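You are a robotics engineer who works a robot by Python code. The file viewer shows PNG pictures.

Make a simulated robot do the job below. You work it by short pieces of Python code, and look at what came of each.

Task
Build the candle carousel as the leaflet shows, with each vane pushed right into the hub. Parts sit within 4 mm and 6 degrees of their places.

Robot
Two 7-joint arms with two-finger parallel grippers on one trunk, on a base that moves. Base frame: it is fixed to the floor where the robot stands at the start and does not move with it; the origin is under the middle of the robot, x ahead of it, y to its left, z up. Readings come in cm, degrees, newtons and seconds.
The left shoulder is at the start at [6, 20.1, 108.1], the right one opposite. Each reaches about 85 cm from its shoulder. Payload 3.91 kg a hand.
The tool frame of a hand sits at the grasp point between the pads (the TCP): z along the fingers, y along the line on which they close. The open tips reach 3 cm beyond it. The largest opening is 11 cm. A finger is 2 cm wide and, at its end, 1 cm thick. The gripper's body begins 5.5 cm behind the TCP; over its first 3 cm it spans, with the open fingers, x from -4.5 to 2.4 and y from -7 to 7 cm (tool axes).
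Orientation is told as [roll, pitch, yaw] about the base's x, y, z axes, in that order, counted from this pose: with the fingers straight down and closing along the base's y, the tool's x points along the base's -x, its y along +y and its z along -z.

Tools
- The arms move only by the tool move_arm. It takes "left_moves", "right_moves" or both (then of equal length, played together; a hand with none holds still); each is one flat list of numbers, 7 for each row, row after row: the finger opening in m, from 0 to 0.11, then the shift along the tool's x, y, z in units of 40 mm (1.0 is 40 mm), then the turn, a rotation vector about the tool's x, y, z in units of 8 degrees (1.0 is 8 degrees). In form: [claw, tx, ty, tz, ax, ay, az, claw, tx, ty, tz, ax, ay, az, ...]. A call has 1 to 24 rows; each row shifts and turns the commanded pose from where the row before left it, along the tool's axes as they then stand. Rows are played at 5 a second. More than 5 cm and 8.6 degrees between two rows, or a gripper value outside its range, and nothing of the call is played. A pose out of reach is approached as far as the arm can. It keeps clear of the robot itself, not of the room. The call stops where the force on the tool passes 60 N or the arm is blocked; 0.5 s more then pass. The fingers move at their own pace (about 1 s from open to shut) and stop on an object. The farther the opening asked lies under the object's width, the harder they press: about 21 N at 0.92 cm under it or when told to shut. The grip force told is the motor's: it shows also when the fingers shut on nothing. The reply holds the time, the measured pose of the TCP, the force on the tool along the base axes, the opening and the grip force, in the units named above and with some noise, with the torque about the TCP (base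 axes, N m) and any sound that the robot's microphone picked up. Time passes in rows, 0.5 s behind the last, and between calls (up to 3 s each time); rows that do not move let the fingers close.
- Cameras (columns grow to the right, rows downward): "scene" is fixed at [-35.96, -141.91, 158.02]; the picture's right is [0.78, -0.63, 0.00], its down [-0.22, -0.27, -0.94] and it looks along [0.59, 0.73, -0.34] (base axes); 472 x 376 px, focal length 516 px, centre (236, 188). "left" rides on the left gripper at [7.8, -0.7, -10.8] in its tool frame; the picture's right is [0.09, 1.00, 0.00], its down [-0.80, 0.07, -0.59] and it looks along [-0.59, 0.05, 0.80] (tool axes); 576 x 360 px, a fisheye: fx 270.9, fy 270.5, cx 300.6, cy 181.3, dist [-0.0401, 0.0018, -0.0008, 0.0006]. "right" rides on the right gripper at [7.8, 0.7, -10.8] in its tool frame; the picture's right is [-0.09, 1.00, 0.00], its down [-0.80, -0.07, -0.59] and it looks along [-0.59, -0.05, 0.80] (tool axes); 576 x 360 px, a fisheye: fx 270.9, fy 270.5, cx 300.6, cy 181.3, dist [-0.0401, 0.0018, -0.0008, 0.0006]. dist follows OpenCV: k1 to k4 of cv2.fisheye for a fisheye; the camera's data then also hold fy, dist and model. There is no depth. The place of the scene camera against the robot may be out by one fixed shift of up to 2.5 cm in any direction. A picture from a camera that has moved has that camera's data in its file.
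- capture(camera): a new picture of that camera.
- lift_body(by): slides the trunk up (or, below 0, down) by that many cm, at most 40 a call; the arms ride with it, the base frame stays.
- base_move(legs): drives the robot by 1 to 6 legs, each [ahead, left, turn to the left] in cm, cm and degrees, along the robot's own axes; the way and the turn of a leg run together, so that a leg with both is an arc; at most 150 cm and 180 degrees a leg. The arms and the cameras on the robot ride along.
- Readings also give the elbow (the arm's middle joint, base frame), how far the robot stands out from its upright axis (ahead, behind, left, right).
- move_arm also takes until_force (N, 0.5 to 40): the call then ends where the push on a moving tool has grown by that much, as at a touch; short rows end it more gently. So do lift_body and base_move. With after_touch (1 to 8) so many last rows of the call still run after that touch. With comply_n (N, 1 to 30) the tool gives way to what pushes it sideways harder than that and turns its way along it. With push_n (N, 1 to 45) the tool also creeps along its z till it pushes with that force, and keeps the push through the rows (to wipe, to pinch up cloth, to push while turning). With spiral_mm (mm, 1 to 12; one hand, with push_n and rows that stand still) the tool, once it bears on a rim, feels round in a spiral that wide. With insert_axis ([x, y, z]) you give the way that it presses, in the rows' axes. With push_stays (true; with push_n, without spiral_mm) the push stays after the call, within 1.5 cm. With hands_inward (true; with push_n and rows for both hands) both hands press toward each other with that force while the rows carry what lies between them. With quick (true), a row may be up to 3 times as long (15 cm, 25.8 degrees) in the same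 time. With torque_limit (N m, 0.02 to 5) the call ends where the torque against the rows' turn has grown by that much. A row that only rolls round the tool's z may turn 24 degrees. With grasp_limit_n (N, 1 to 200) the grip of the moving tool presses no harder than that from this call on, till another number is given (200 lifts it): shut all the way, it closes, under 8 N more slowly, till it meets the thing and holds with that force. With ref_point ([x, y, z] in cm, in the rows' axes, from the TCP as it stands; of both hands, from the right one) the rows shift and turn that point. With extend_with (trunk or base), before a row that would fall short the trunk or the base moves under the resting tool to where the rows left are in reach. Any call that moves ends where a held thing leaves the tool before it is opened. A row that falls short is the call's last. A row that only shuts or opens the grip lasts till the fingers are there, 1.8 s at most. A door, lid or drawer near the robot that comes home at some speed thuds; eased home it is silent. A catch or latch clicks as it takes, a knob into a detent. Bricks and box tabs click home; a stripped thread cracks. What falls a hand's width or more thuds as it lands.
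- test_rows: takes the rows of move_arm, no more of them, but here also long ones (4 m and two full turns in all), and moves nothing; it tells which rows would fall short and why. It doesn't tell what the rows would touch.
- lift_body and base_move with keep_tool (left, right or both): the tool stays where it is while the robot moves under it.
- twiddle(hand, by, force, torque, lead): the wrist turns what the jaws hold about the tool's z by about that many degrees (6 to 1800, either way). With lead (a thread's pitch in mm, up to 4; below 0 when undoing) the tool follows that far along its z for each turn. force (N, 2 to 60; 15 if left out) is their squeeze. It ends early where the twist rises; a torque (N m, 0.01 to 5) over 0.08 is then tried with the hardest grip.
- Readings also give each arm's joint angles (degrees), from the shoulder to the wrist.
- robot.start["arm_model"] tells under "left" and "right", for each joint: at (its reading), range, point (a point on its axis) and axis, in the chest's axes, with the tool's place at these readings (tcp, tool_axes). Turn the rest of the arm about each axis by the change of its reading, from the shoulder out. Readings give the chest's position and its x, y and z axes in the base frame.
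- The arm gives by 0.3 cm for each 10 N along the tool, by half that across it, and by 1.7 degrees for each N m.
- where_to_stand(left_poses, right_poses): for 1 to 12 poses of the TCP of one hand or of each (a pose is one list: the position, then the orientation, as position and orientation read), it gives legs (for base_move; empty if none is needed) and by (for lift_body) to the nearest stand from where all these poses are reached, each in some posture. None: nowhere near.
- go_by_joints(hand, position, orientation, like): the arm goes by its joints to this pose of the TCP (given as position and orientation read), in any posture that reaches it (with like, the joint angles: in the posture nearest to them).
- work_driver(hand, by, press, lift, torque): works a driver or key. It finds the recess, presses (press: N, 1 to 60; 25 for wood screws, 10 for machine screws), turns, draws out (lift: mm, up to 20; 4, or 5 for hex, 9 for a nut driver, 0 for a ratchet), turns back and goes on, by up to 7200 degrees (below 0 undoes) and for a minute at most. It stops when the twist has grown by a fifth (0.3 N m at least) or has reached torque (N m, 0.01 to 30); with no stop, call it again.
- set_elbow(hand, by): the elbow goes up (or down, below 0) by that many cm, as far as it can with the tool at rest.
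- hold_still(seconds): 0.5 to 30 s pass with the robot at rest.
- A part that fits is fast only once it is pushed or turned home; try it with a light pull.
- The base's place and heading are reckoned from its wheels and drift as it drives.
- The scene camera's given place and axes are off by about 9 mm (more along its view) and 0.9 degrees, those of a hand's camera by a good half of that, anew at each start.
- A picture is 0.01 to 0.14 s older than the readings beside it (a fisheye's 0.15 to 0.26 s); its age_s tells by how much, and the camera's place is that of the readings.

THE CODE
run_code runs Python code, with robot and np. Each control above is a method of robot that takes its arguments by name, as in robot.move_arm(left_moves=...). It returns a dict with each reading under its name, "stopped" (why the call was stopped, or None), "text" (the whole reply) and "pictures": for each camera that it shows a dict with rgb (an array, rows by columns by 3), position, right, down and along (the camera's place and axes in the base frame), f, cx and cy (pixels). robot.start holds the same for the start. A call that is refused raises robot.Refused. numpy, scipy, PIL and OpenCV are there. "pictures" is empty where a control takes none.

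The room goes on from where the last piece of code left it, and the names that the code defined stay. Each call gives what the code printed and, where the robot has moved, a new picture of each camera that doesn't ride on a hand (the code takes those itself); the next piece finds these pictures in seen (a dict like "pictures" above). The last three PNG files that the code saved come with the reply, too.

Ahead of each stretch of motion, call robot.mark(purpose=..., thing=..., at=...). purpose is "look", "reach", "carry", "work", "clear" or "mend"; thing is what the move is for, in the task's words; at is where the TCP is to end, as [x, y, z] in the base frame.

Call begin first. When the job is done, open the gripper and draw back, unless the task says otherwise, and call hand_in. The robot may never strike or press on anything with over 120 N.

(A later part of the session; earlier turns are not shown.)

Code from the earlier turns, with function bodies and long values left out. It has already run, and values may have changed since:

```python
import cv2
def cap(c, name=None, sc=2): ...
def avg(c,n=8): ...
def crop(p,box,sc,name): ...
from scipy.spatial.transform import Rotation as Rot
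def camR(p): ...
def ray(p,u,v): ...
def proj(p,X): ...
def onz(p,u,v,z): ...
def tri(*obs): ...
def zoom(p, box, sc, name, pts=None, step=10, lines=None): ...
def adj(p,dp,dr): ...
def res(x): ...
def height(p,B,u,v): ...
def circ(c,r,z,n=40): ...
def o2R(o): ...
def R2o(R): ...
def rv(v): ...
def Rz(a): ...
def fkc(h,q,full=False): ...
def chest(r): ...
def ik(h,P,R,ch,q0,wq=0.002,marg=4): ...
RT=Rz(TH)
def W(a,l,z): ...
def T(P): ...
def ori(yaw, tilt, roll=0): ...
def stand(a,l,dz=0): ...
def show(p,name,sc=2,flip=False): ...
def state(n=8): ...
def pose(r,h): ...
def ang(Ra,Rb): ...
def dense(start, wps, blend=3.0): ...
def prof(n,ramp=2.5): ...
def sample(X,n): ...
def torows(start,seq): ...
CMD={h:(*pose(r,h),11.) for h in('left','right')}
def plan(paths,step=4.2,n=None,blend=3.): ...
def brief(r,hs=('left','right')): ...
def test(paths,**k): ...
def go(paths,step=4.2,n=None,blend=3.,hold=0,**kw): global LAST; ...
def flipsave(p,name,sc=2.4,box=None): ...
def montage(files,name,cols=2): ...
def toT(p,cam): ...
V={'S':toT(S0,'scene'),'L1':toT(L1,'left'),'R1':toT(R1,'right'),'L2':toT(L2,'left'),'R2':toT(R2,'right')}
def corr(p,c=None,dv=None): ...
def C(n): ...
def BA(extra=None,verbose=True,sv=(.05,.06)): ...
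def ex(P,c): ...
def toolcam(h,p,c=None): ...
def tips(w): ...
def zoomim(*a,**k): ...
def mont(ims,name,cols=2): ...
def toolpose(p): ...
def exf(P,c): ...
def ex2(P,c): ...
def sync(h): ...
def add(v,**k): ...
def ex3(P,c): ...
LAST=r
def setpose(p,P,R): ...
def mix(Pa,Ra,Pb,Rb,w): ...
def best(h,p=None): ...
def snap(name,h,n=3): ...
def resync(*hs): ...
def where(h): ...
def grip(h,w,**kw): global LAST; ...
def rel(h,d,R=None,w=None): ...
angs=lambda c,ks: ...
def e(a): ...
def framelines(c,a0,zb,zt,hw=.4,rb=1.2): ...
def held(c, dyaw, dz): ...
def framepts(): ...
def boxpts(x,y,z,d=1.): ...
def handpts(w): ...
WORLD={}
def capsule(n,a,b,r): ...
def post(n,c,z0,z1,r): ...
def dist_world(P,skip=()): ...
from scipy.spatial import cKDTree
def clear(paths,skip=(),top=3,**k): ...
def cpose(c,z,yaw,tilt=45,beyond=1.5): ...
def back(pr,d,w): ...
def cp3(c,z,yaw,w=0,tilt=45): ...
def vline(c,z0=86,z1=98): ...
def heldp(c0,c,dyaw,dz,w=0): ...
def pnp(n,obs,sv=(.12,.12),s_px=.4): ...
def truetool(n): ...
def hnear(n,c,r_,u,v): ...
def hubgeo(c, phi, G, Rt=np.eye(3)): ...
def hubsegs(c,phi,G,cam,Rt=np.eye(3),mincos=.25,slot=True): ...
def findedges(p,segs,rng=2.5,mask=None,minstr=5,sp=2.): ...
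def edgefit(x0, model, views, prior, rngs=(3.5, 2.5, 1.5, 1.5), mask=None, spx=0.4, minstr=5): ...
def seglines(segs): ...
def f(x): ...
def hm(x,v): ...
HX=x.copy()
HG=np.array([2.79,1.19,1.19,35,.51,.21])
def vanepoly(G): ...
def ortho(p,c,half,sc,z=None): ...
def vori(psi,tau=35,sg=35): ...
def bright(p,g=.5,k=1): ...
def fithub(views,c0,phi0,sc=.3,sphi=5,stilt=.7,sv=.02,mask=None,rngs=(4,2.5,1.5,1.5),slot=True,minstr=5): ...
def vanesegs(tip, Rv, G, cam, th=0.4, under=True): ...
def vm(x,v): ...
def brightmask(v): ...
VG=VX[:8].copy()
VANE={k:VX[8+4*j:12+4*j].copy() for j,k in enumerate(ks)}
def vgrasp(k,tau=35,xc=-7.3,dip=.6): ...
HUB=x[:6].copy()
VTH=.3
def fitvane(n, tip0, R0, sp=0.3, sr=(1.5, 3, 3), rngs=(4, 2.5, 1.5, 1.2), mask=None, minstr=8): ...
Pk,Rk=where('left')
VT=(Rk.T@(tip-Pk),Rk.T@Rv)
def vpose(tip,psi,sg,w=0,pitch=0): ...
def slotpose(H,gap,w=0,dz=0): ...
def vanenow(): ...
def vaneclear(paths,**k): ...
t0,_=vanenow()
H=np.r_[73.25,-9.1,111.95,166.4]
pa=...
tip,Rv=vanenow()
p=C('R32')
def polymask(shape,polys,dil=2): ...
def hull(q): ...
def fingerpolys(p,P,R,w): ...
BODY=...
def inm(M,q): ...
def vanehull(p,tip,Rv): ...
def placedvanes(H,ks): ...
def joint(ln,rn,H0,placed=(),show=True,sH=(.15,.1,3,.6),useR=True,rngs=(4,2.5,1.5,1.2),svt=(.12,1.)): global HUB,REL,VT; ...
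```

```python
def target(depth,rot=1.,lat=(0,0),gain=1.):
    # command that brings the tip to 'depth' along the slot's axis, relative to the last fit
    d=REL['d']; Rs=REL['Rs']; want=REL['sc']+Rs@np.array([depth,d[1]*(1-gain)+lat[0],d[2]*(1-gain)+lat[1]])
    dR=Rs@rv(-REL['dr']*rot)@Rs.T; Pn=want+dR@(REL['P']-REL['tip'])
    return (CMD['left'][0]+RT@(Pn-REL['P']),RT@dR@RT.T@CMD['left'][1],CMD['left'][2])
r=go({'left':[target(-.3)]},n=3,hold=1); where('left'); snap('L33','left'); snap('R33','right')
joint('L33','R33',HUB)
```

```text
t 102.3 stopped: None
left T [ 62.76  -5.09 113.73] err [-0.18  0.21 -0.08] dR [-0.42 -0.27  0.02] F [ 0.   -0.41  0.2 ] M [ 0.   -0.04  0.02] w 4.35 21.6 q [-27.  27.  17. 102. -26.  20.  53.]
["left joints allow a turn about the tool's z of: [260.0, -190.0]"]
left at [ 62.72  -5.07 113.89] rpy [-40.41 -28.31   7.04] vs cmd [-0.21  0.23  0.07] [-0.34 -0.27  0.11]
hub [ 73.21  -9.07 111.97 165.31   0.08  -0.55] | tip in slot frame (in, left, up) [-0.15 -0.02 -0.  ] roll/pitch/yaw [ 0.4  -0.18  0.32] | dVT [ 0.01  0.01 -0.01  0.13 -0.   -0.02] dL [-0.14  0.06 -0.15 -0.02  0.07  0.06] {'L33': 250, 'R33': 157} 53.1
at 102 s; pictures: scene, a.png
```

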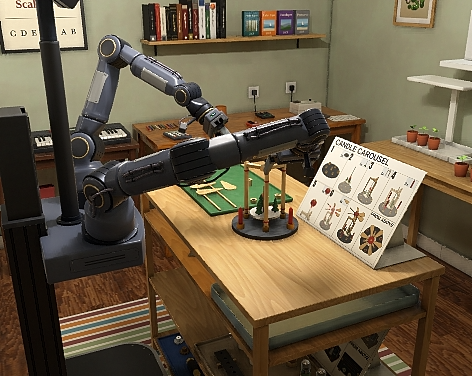

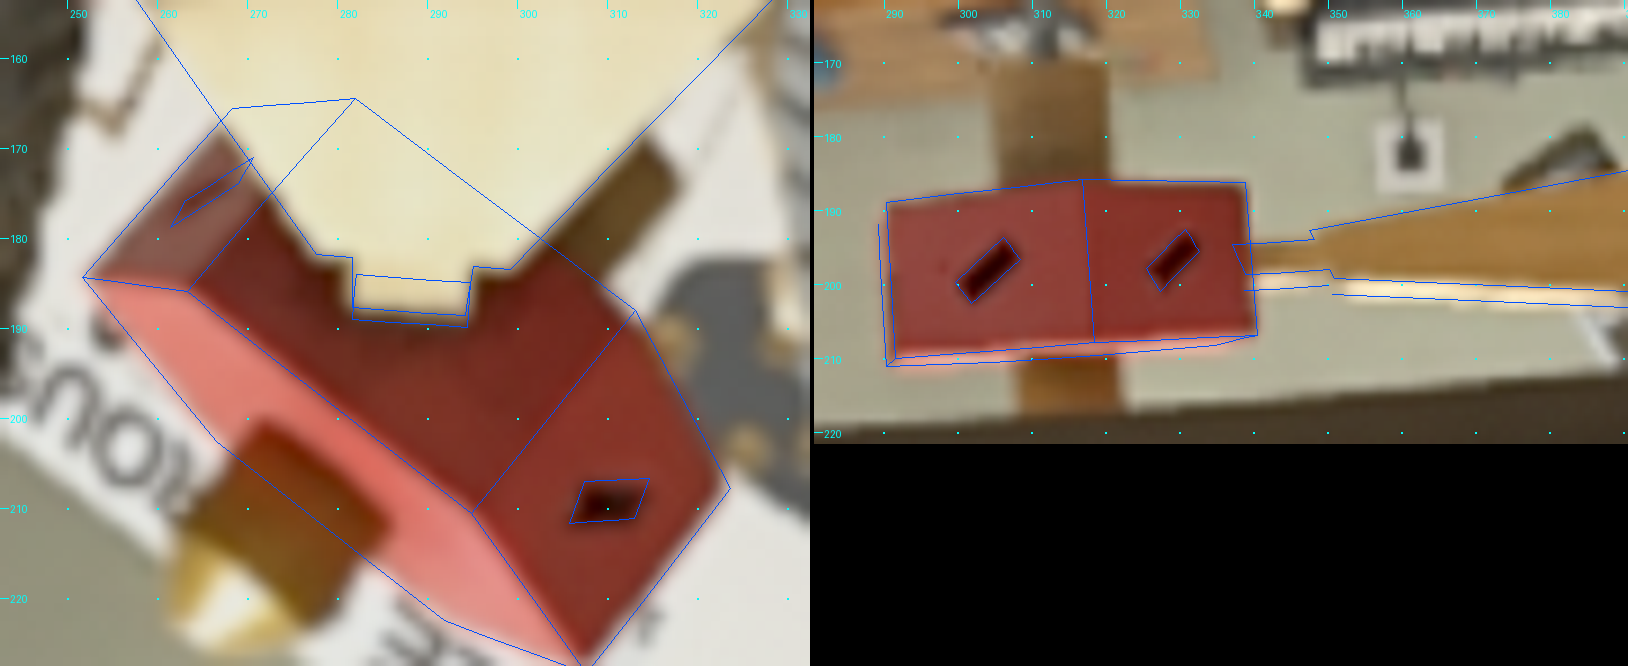

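```python
robot.mark(purpose="work",thing="first vane",at=list(target(1.4)[0]))
r=go({'left':[target(.6,rot=0)]},n=4,hold=2,until_force=2.5); where('left'); snap('L34','left'); snap('R34','right')
joint('L34','R34',HUB,sH=(.3,.1,3,1.5))
```

```text
t 103.7 stopped: None
left T [ 63.63  -5.23 113.93] err [-0.03  0.24  0.11] dR [-0.42 -0.27  0.02] F [ 0.43  1.14 -0.3 ] M [ 0.04 -0.02  0.01] w 4.35 20.9 q [-26.  28.  17. 100. -26.  21.  52.]
["left joints allow a turn about the tool's z of: [250.0, -190.0]"]
left at [ 63.57  -5.3  113.93] rpy [-40.43 -28.26   6.99] vs cmd [-0.1   0.17  0.12] [-0.37 -0.22  0.05]
hub [ 73.39  -9.   111.94 166.07   0.13   1.3 ] | tip in slot frame (in, left, up) [ 0.55 -0.05  0.07] roll/pitch/yaw [ 0.75 -1.19 -1.35] | dVT [ 0.   -0.   -0.    0.01 -0.01 -0.  ] dL [-0.13  0.18 -0.06 -0.05  0.07  0.08] {'L34': 232, 'R34': 162} 47.8
at 104 s; pictures: scene, a.png
```

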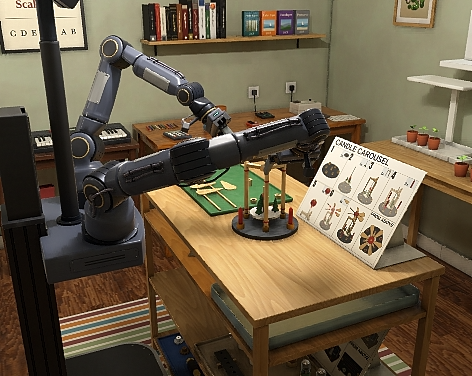

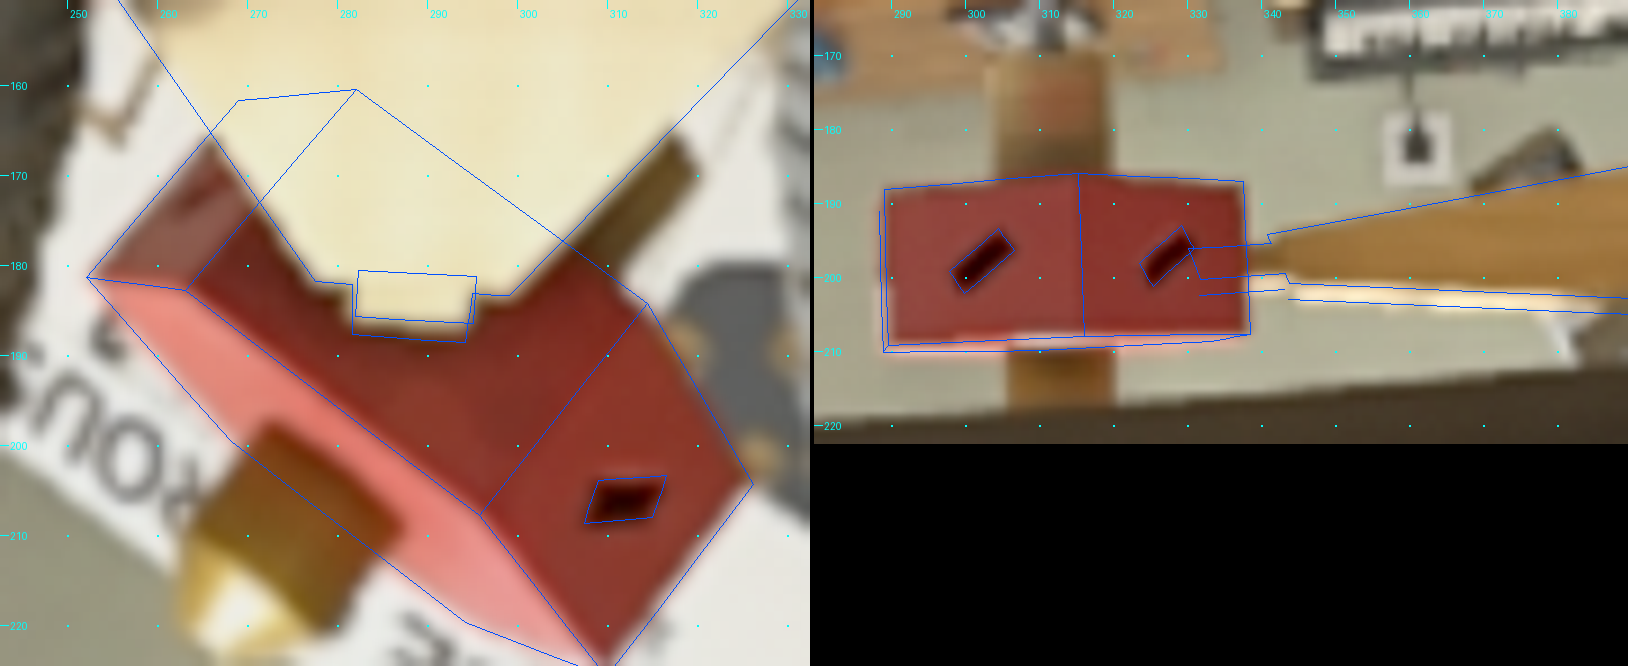

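```python
t=rel('left',e(165.5)*-1.1+[0,-.02,-.08])
r=go({'left':[t]},n=6,hold=2,until_force=3); where('left'); snap('L35','left'); snap('R35','right')
joint('L35','R35',HUB,sH=(.3,.1,3,1.5))
mont([zoomim(C(n),(230,0,390,225),4.5) for n in('R33','R35')],'b.png')
```

```text
t 105.5 stopped: None
left T [ 64.74  -5.64 113.76] err [0.01 0.13 0.02] dR [-0.34 -0.16  0.07] F [-0.1  0.8 -0.5] M [0.01 0.01 0.  ] w 4.34 21.1 q [-26.  30.  18.  98. -25.  22.  51.]
["left joints allow a turn about the tool's z of: [250.0, -190.0]"]
left at [ 64.58  -5.65 113.78] rpy [-40.41 -28.24   7.01] vs cmd [-0.16  0.12  0.05] [-0.34 -0.2   0.08]
hub [ 73.56  -9.18 111.94 165.46   0.02   0.74] | tip in slot frame (in, left, up) [1.5  0.02 0.08] roll/pitch/yaw [ 0.76 -1.86 -0.58] | dVT [ 0.   -0.   -0.   -0.03 -0.81 -0.07] dL [-0.05  0.15 -0.07  0.    0.05  0.05] {'L35': 224, 'R35': 144} 39.9
at 106 s; pictures: scene, a.png, b.png
```

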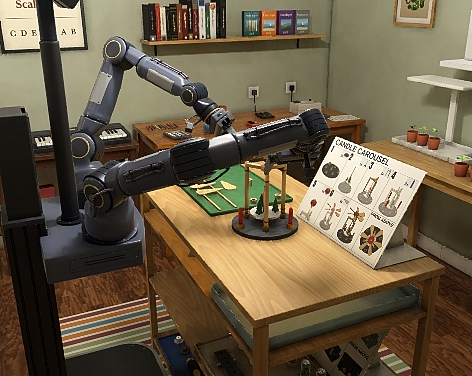

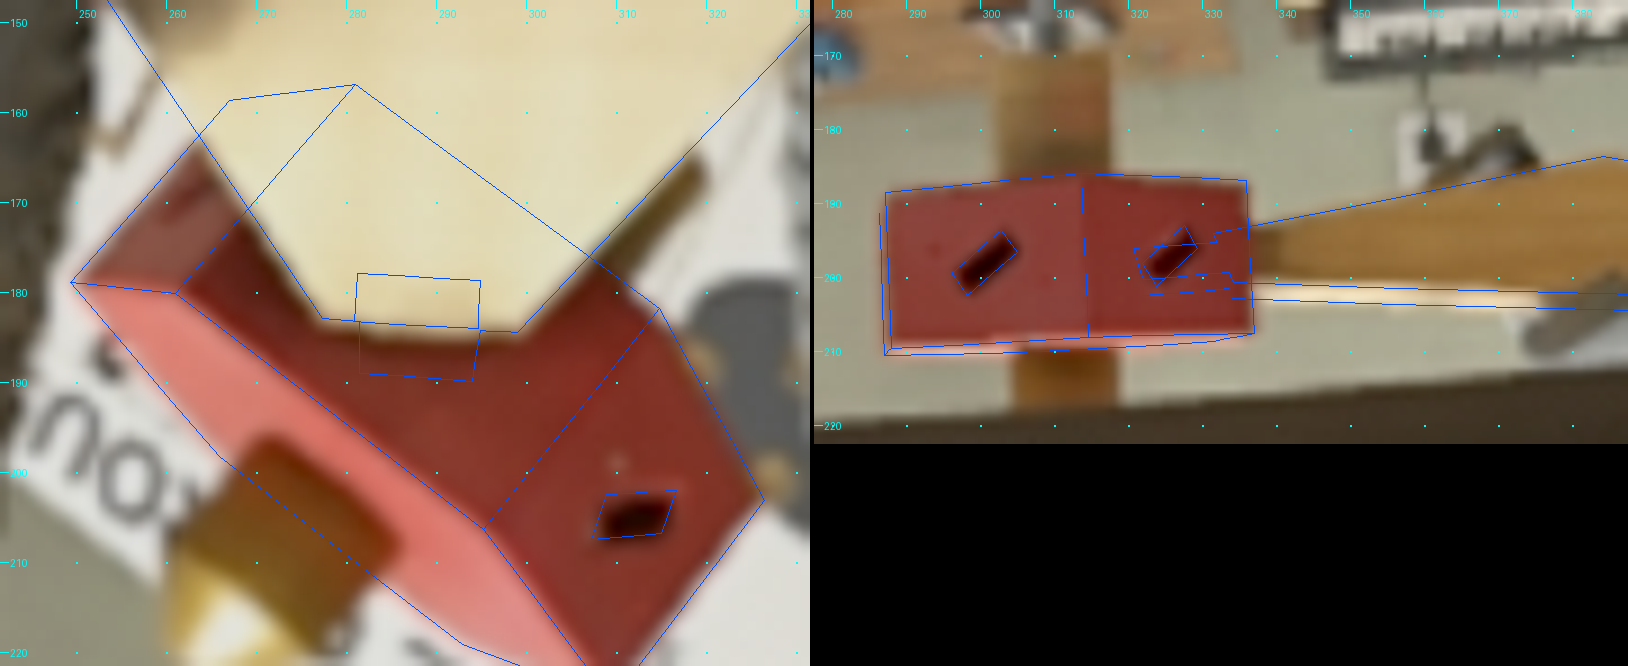

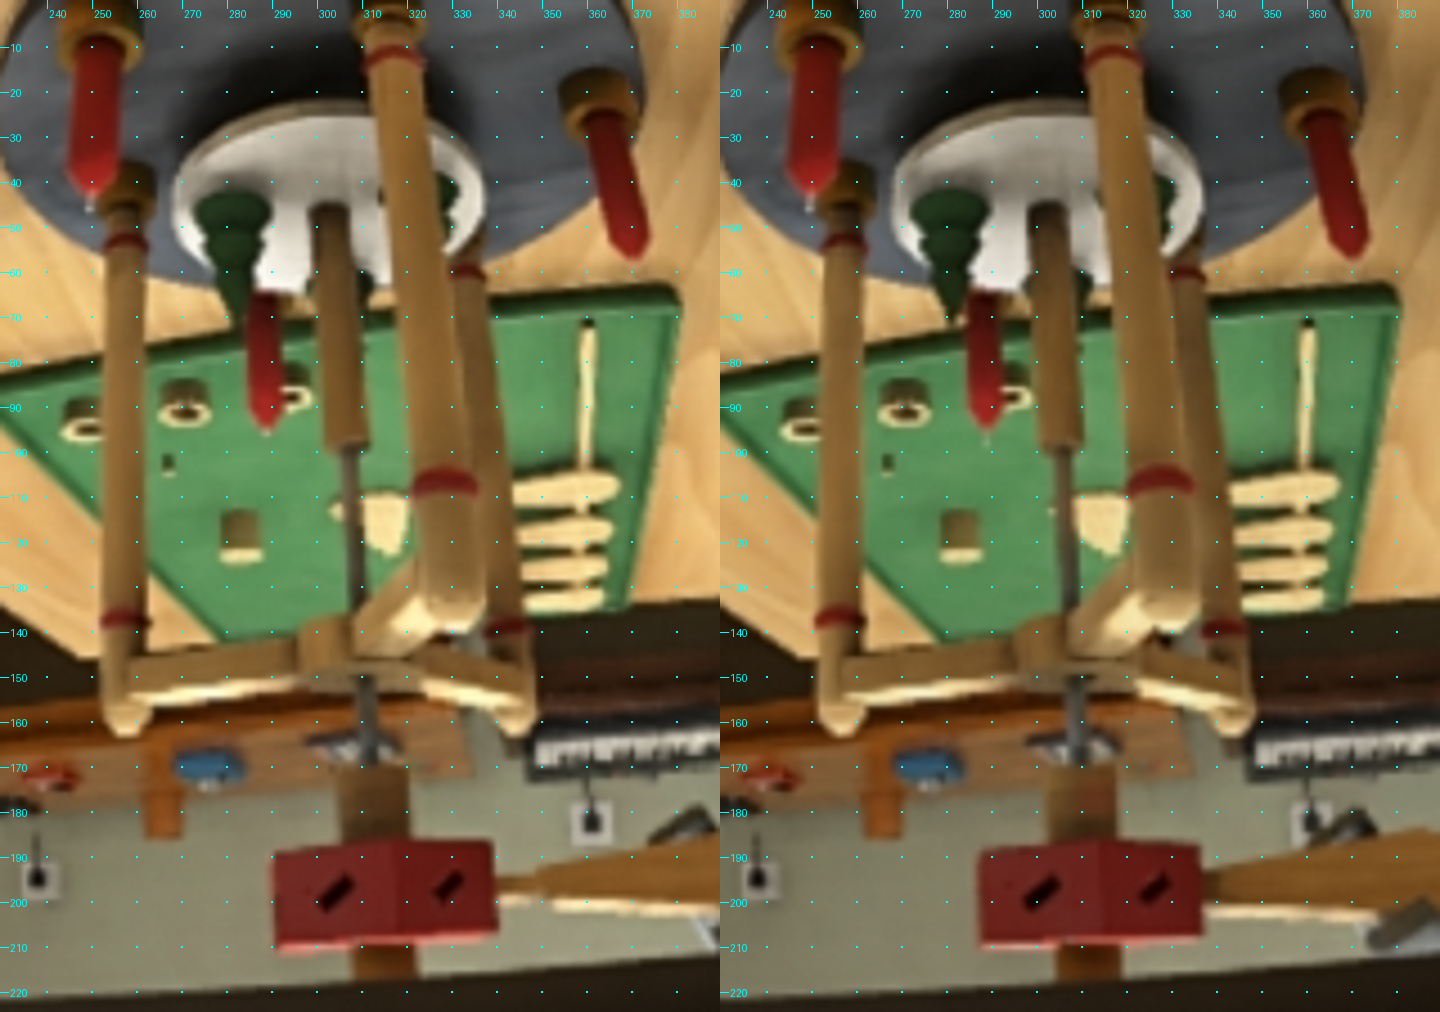

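```python
t=rel('left',e(165.5)*-.35)
r=go({'left':[t]},n=4,hold=3,until_force=3); where('left'); snap('L36','left'); snap('R36','right')
joint('L36','R36',HUB,sH=(.3,.1,3,1.5))
mont([zoomim(C(n),(230,0,390,225),4.5) for n in('R35','R36')],'b.png')
mont([zoomim(bright(C(n),.7),(265,170,310,195),16) for n in('L33','L34','L35','L36')],'c.png')
```

```text
t 107.1 stopped: None
left T [ 65.06  -5.71 113.79] err [-0.01  0.14  0.05] dR [-0.43 -0.17  0.02] F [-1.1   0.64 -0.2 ] M [-0.02 -0.03 -0.03] w 4.34 20.8 q [-25.  30.  18.  97. -25.  22.  50.]
["left joints allow a turn about the tool's z of: [250.0, -190.0]"]
left at [ 65.    -5.74 113.82] rpy [-40.44 -28.21   7.02] vs cmd [-0.07  0.12  0.09] [-0.38 -0.18  0.07]
hub [ 73.89  -9.33 111.94 164.89  -0.07   0.76] | tip in slot frame (in, left, up) [1.49 0.03 0.08] roll/pitch/yaw [ 0.68 -1.99 -0.1 ] | dVT [ 0.01  0.   -0.01 -0.14  0.19  0.05] dL [-0.15  0.13 -0.09  0.01  0.01  0.03] {'L36': 229, 'R36': 144} 42.6
at 107 s; pictures: scene, a.png, b.png, c.png
```

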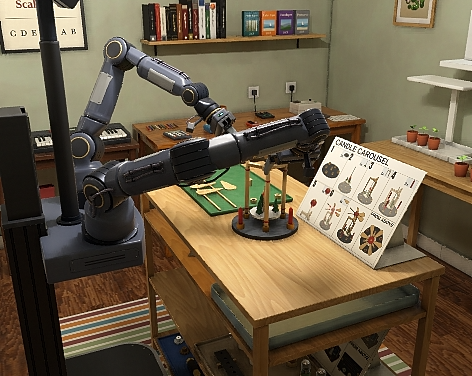

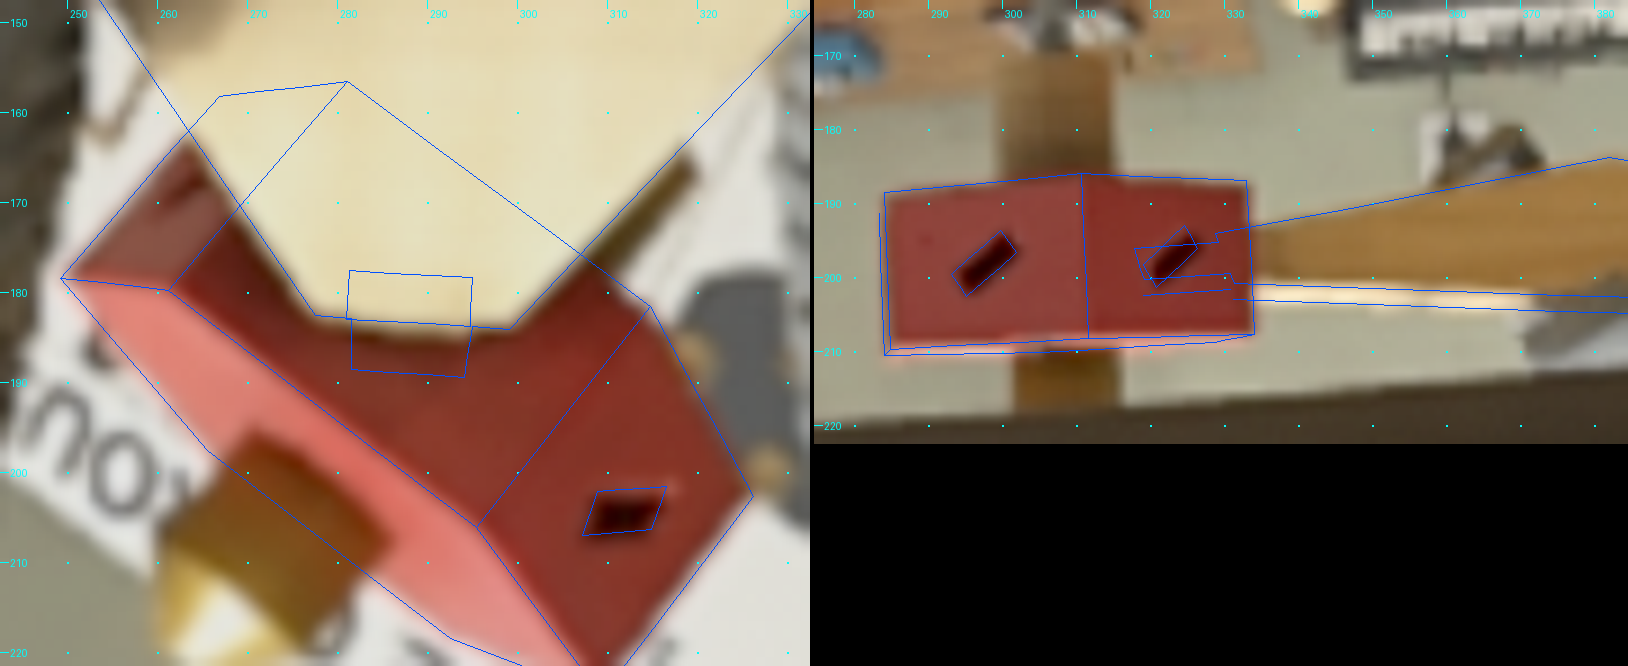

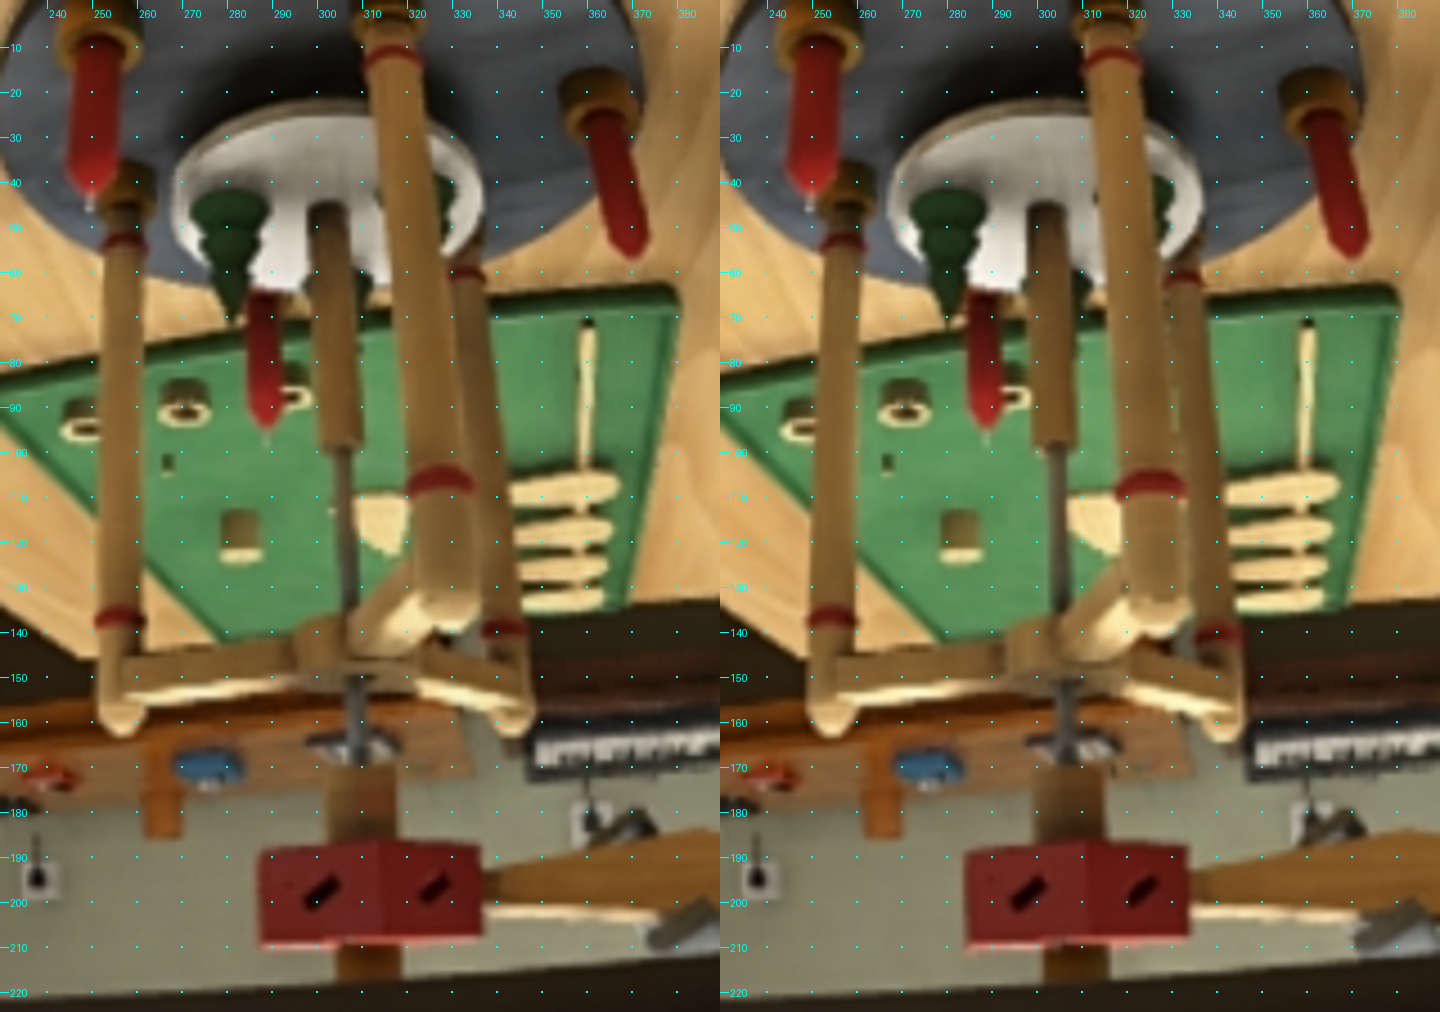

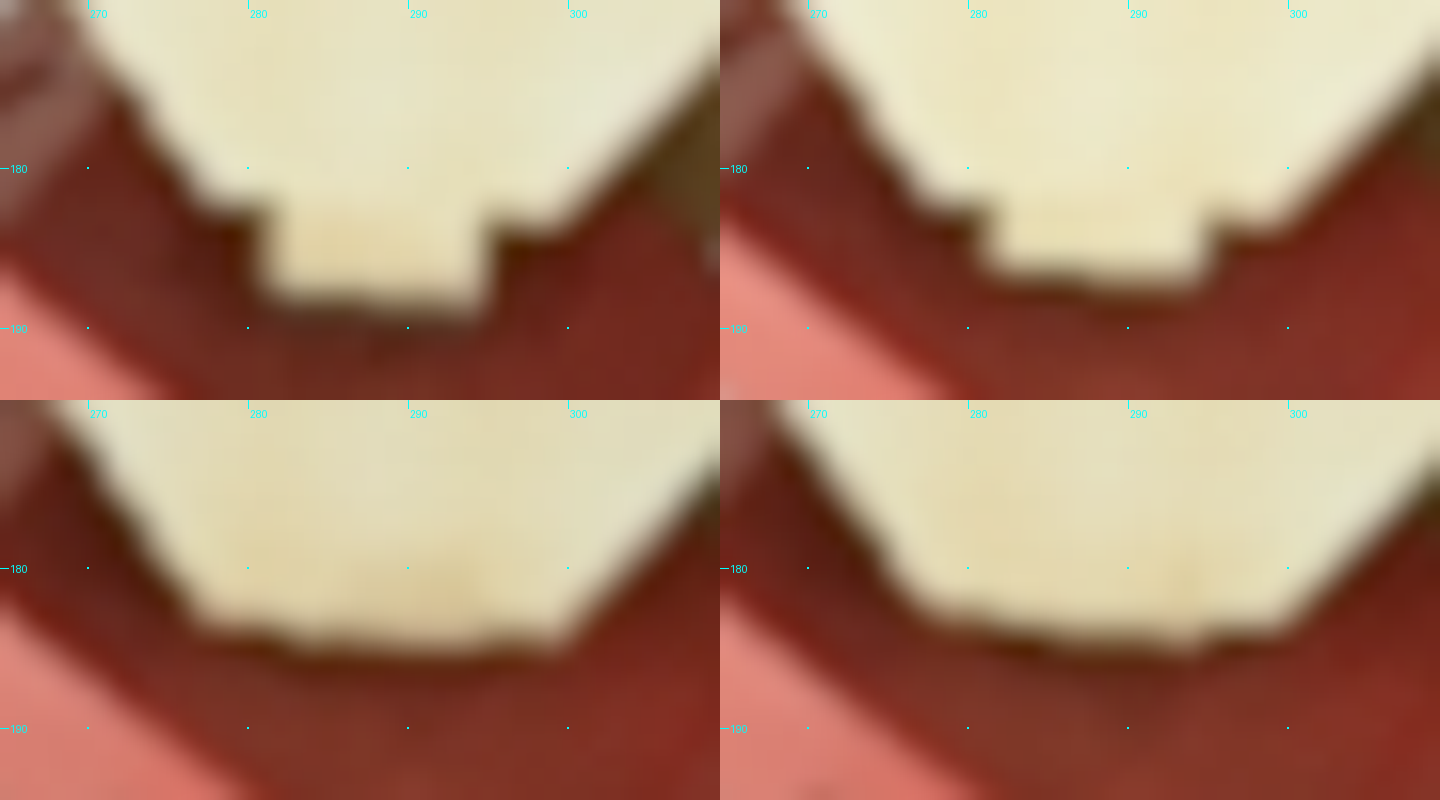

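```python
t=rel('left',e(165.5)*1.05)
r=go({'left':[t]},n=5,hold=3,until_force=2.5); where('left'); snap('L37','left'); snap('R37','right')
joint('L37','R37',np.r_[73.05,-9.05,111.94,165.3,0,-.5],sH=(.3,.1,3,1.5))
mont([zoomim(C(n),(230,0,390,225),4.5) for n in('R33','R37')],'b.png')
mont([zoomim(bright(C(n),.7),(265,170,310,195),16) for n in('L36','L37')],'c.png')
```

```text
t 108.9 stopped: None
left T [ 64.08  -5.32 113.72] err [ 0.03  0.27 -0.02] dR [-0.43 -0.17  0.02] F [-0.32  0.02  0.6 ] M [ 0.01 -0.02 -0.01] w 4.34 21.6 q [-26.  29.  17.  99. -25.  21.  51.]
["left joints allow a turn about the tool's z of: [250.0, -190.0]"]
left at [ 63.99  -5.42 113.83] rpy [-40.48 -28.24   7.02] vs cmd [-0.06  0.17  0.1 ] [-0.41 -0.21  0.05]
hub [ 73.26  -9.01 111.94 165.95  -0.18  -0.07] | tip in slot frame (in, left, up) [ 1.16 -0.04  0.07] roll/pitch/yaw [ 0.61 -0.58 -0.57] | dVT [-0.01  0.    0.01  0.11  0.08 -0.08] dL [-0.1   0.14 -0.09 -0.04  0.11  0.04] {'L37': 224, 'R37': 157} 43.5
at 109 s; pictures: scene, a.png, b.png, c.png
```

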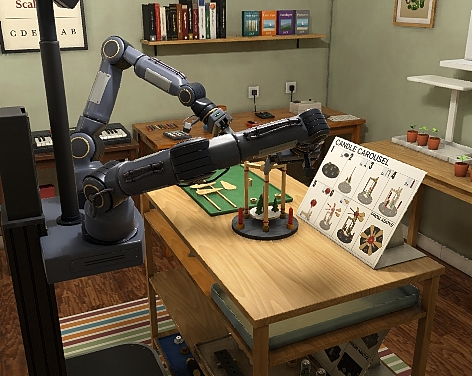

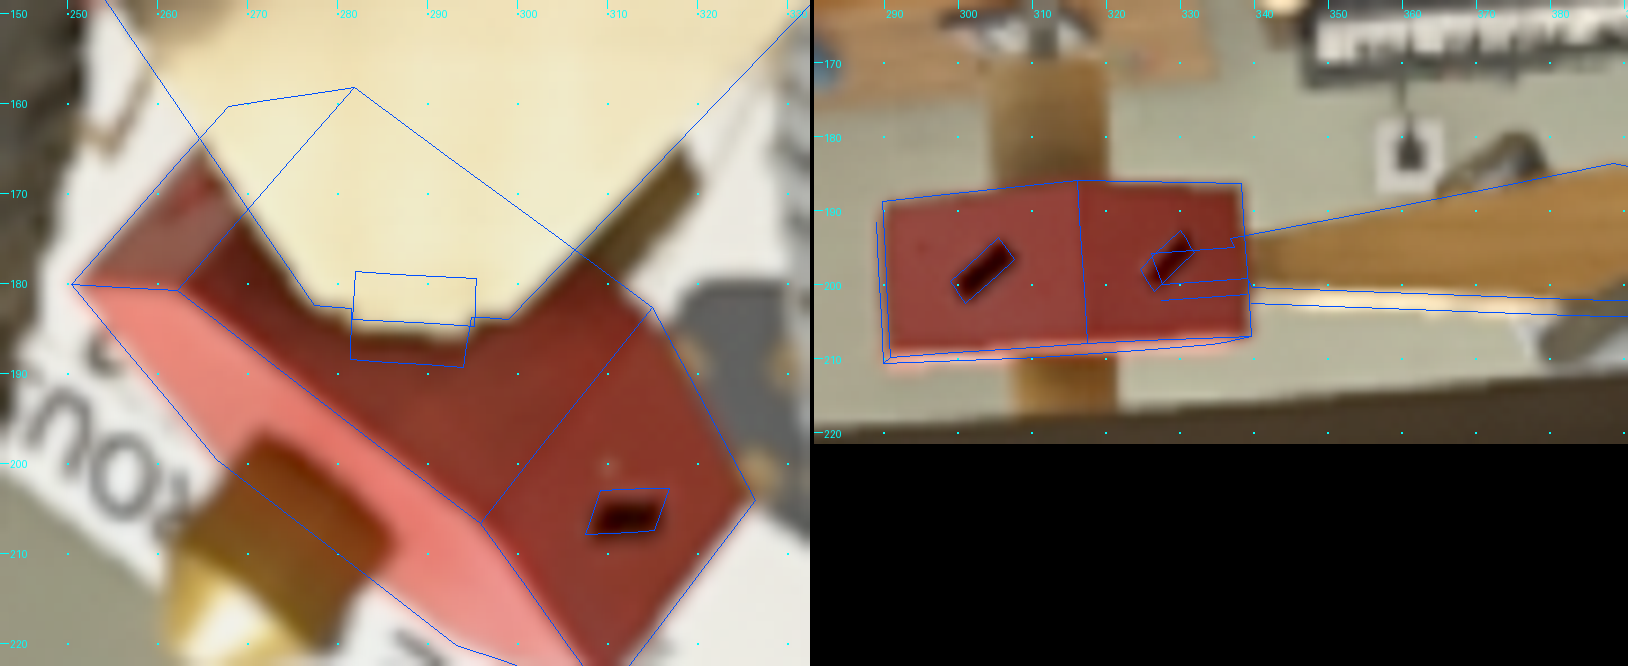

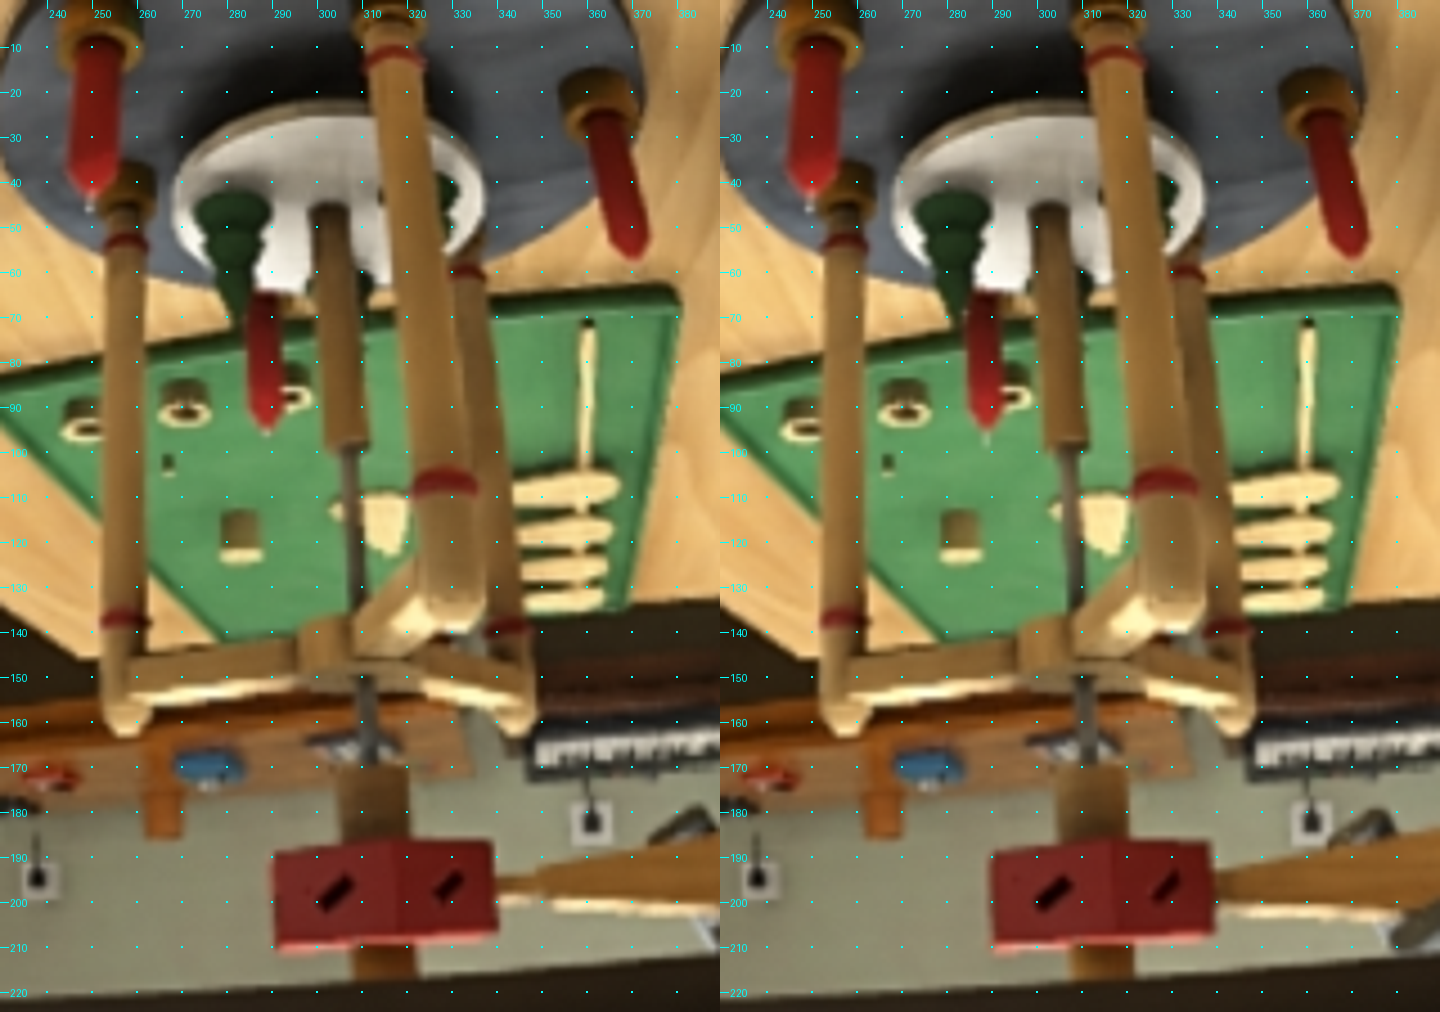

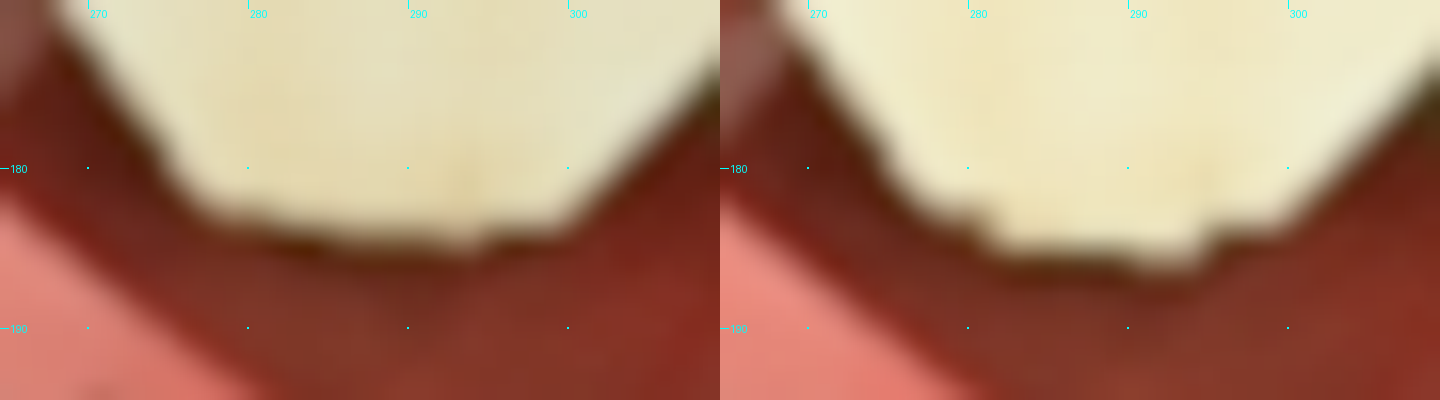

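```python
print('knob',[hnear('L22',HX[:3],.8,432,v)-HX[2] for v in(150,180)],height(C('L22'),HX[:3],432.5,197)-HX[2], np.linalg.norm(ray(C('L22'),415.7,165)-ray(C('L22'),449.7,165))*np.linalg.norm(C('L22')['position']-HX[:3]-[0,0,2]))
resync('right'); Hn=np.array([73.26,-9.05,111.94])
Rh=ori(83,45); hold=(W(Hn[0],Hn[1],Hn[2]+1.19+.3)-Rh@np.array([.93,0,2.98]),Rh)
pa={'right':[(hold[0]+W(-.7,-5.5,2),Rh,4),(*hold,3.2)]}
WORLD.pop('hub',None); capsule('hub',[*Hn[:2],110],[*Hn[:2],110.1],3.05); clear(pa); test(pa)
def handgap(pl,pr):
    A=np.vstack(handpts(pl[2]))@pl[1].T+pl[0]; B=np.vstack(handpts(pr[2]))@pr[1].T+pr[0]; return cKDTree(A).query(B)[0].min()
for ph in(165.5,150,135,120,105): print(ph,handgap(slotpose(np.r_[Hn,ph],-1.4,5.8),(*hold,1.6)))
```

```text
knob [np.float64(1.1746096951588214), np.float64(2.5692475711330047)] 3.25357652784281 1.7309252912450155
right [((0.6, 6), ('finger', 'hub')), ((2.6, 6), ('finger', 'rod')), ((6.6, 2), ('finger', 'legsR'))]
hand-hand 3.5 rows 7
7 every row is in reach
165.5 3.690293380454273
150 5.645087141661794
135 5.463871283301487
120 5.340641690357006
105 5.433184886193886
at 109 s; pictures: scene
```

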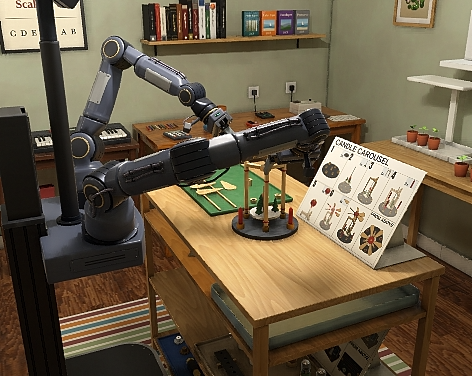

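```python
robot.mark(purpose="reach",thing="hub (to steady it)",at=list(hold[0]))
r=go(pa,step=3.2,hold=1); where('right'); snap('L38','left'); snap('R38','right')
d,dr=joint('L38','R38',HUB,sH=(.3,.15,3,1.5))
P,R=toolpose(V['R38']); print('knob in right tool',R.T@(HUB[:3]+[0,0,1.49]-P))
p=C('R38'); zoom(p,(200,20,480,220),5,'b.png',lines=seglines(hubsegs(HUB[:3],HUB[3],HG,p['position'])))
zoom(C('L38'),(200,140,380,240),7,'c.png')
```

```text
t 111.9 stopped: None
right T [ 72.97 -10.42 116.34] err [-0.11  0.07  0.15] dR [ 0.08 -0.15 -0.04] F [-0.05  0.61  0.5 ] M [0.   0.03 0.01] w 3.2 0.1 q [ 40.  46.  73.  68. -23.  79. -62.]
["right joints allow a turn about the tool's z of: [260.0, -130.0]"]
right at [ 72.97 -10.4  116.3 ] rpy [ -0.15 -45.07  83.06] vs cmd [-0.11  0.09  0.11] [ 0.06 -0.11 -0.05]
hub [ 73.16  -8.98 112.01 165.8    0.45  -0.17] | tip in slot frame (in, left, up) [ 1.26 -0.01 -0.01] roll/pitch/yaw [-0.36 -0.84 -0.32] | dVT [ 0.03 -0.   -0.02 -0.37 -0.06  0.12] dL [-0.08  0.11 -0.07 -0.01  0.05  0.07] {'L38': 234, 'R38': 266} 58.5
knob in right tool [ 0.97 -0.01  2.99]
at 112 s; pictures: scene, a.png, b.png, c.png
```

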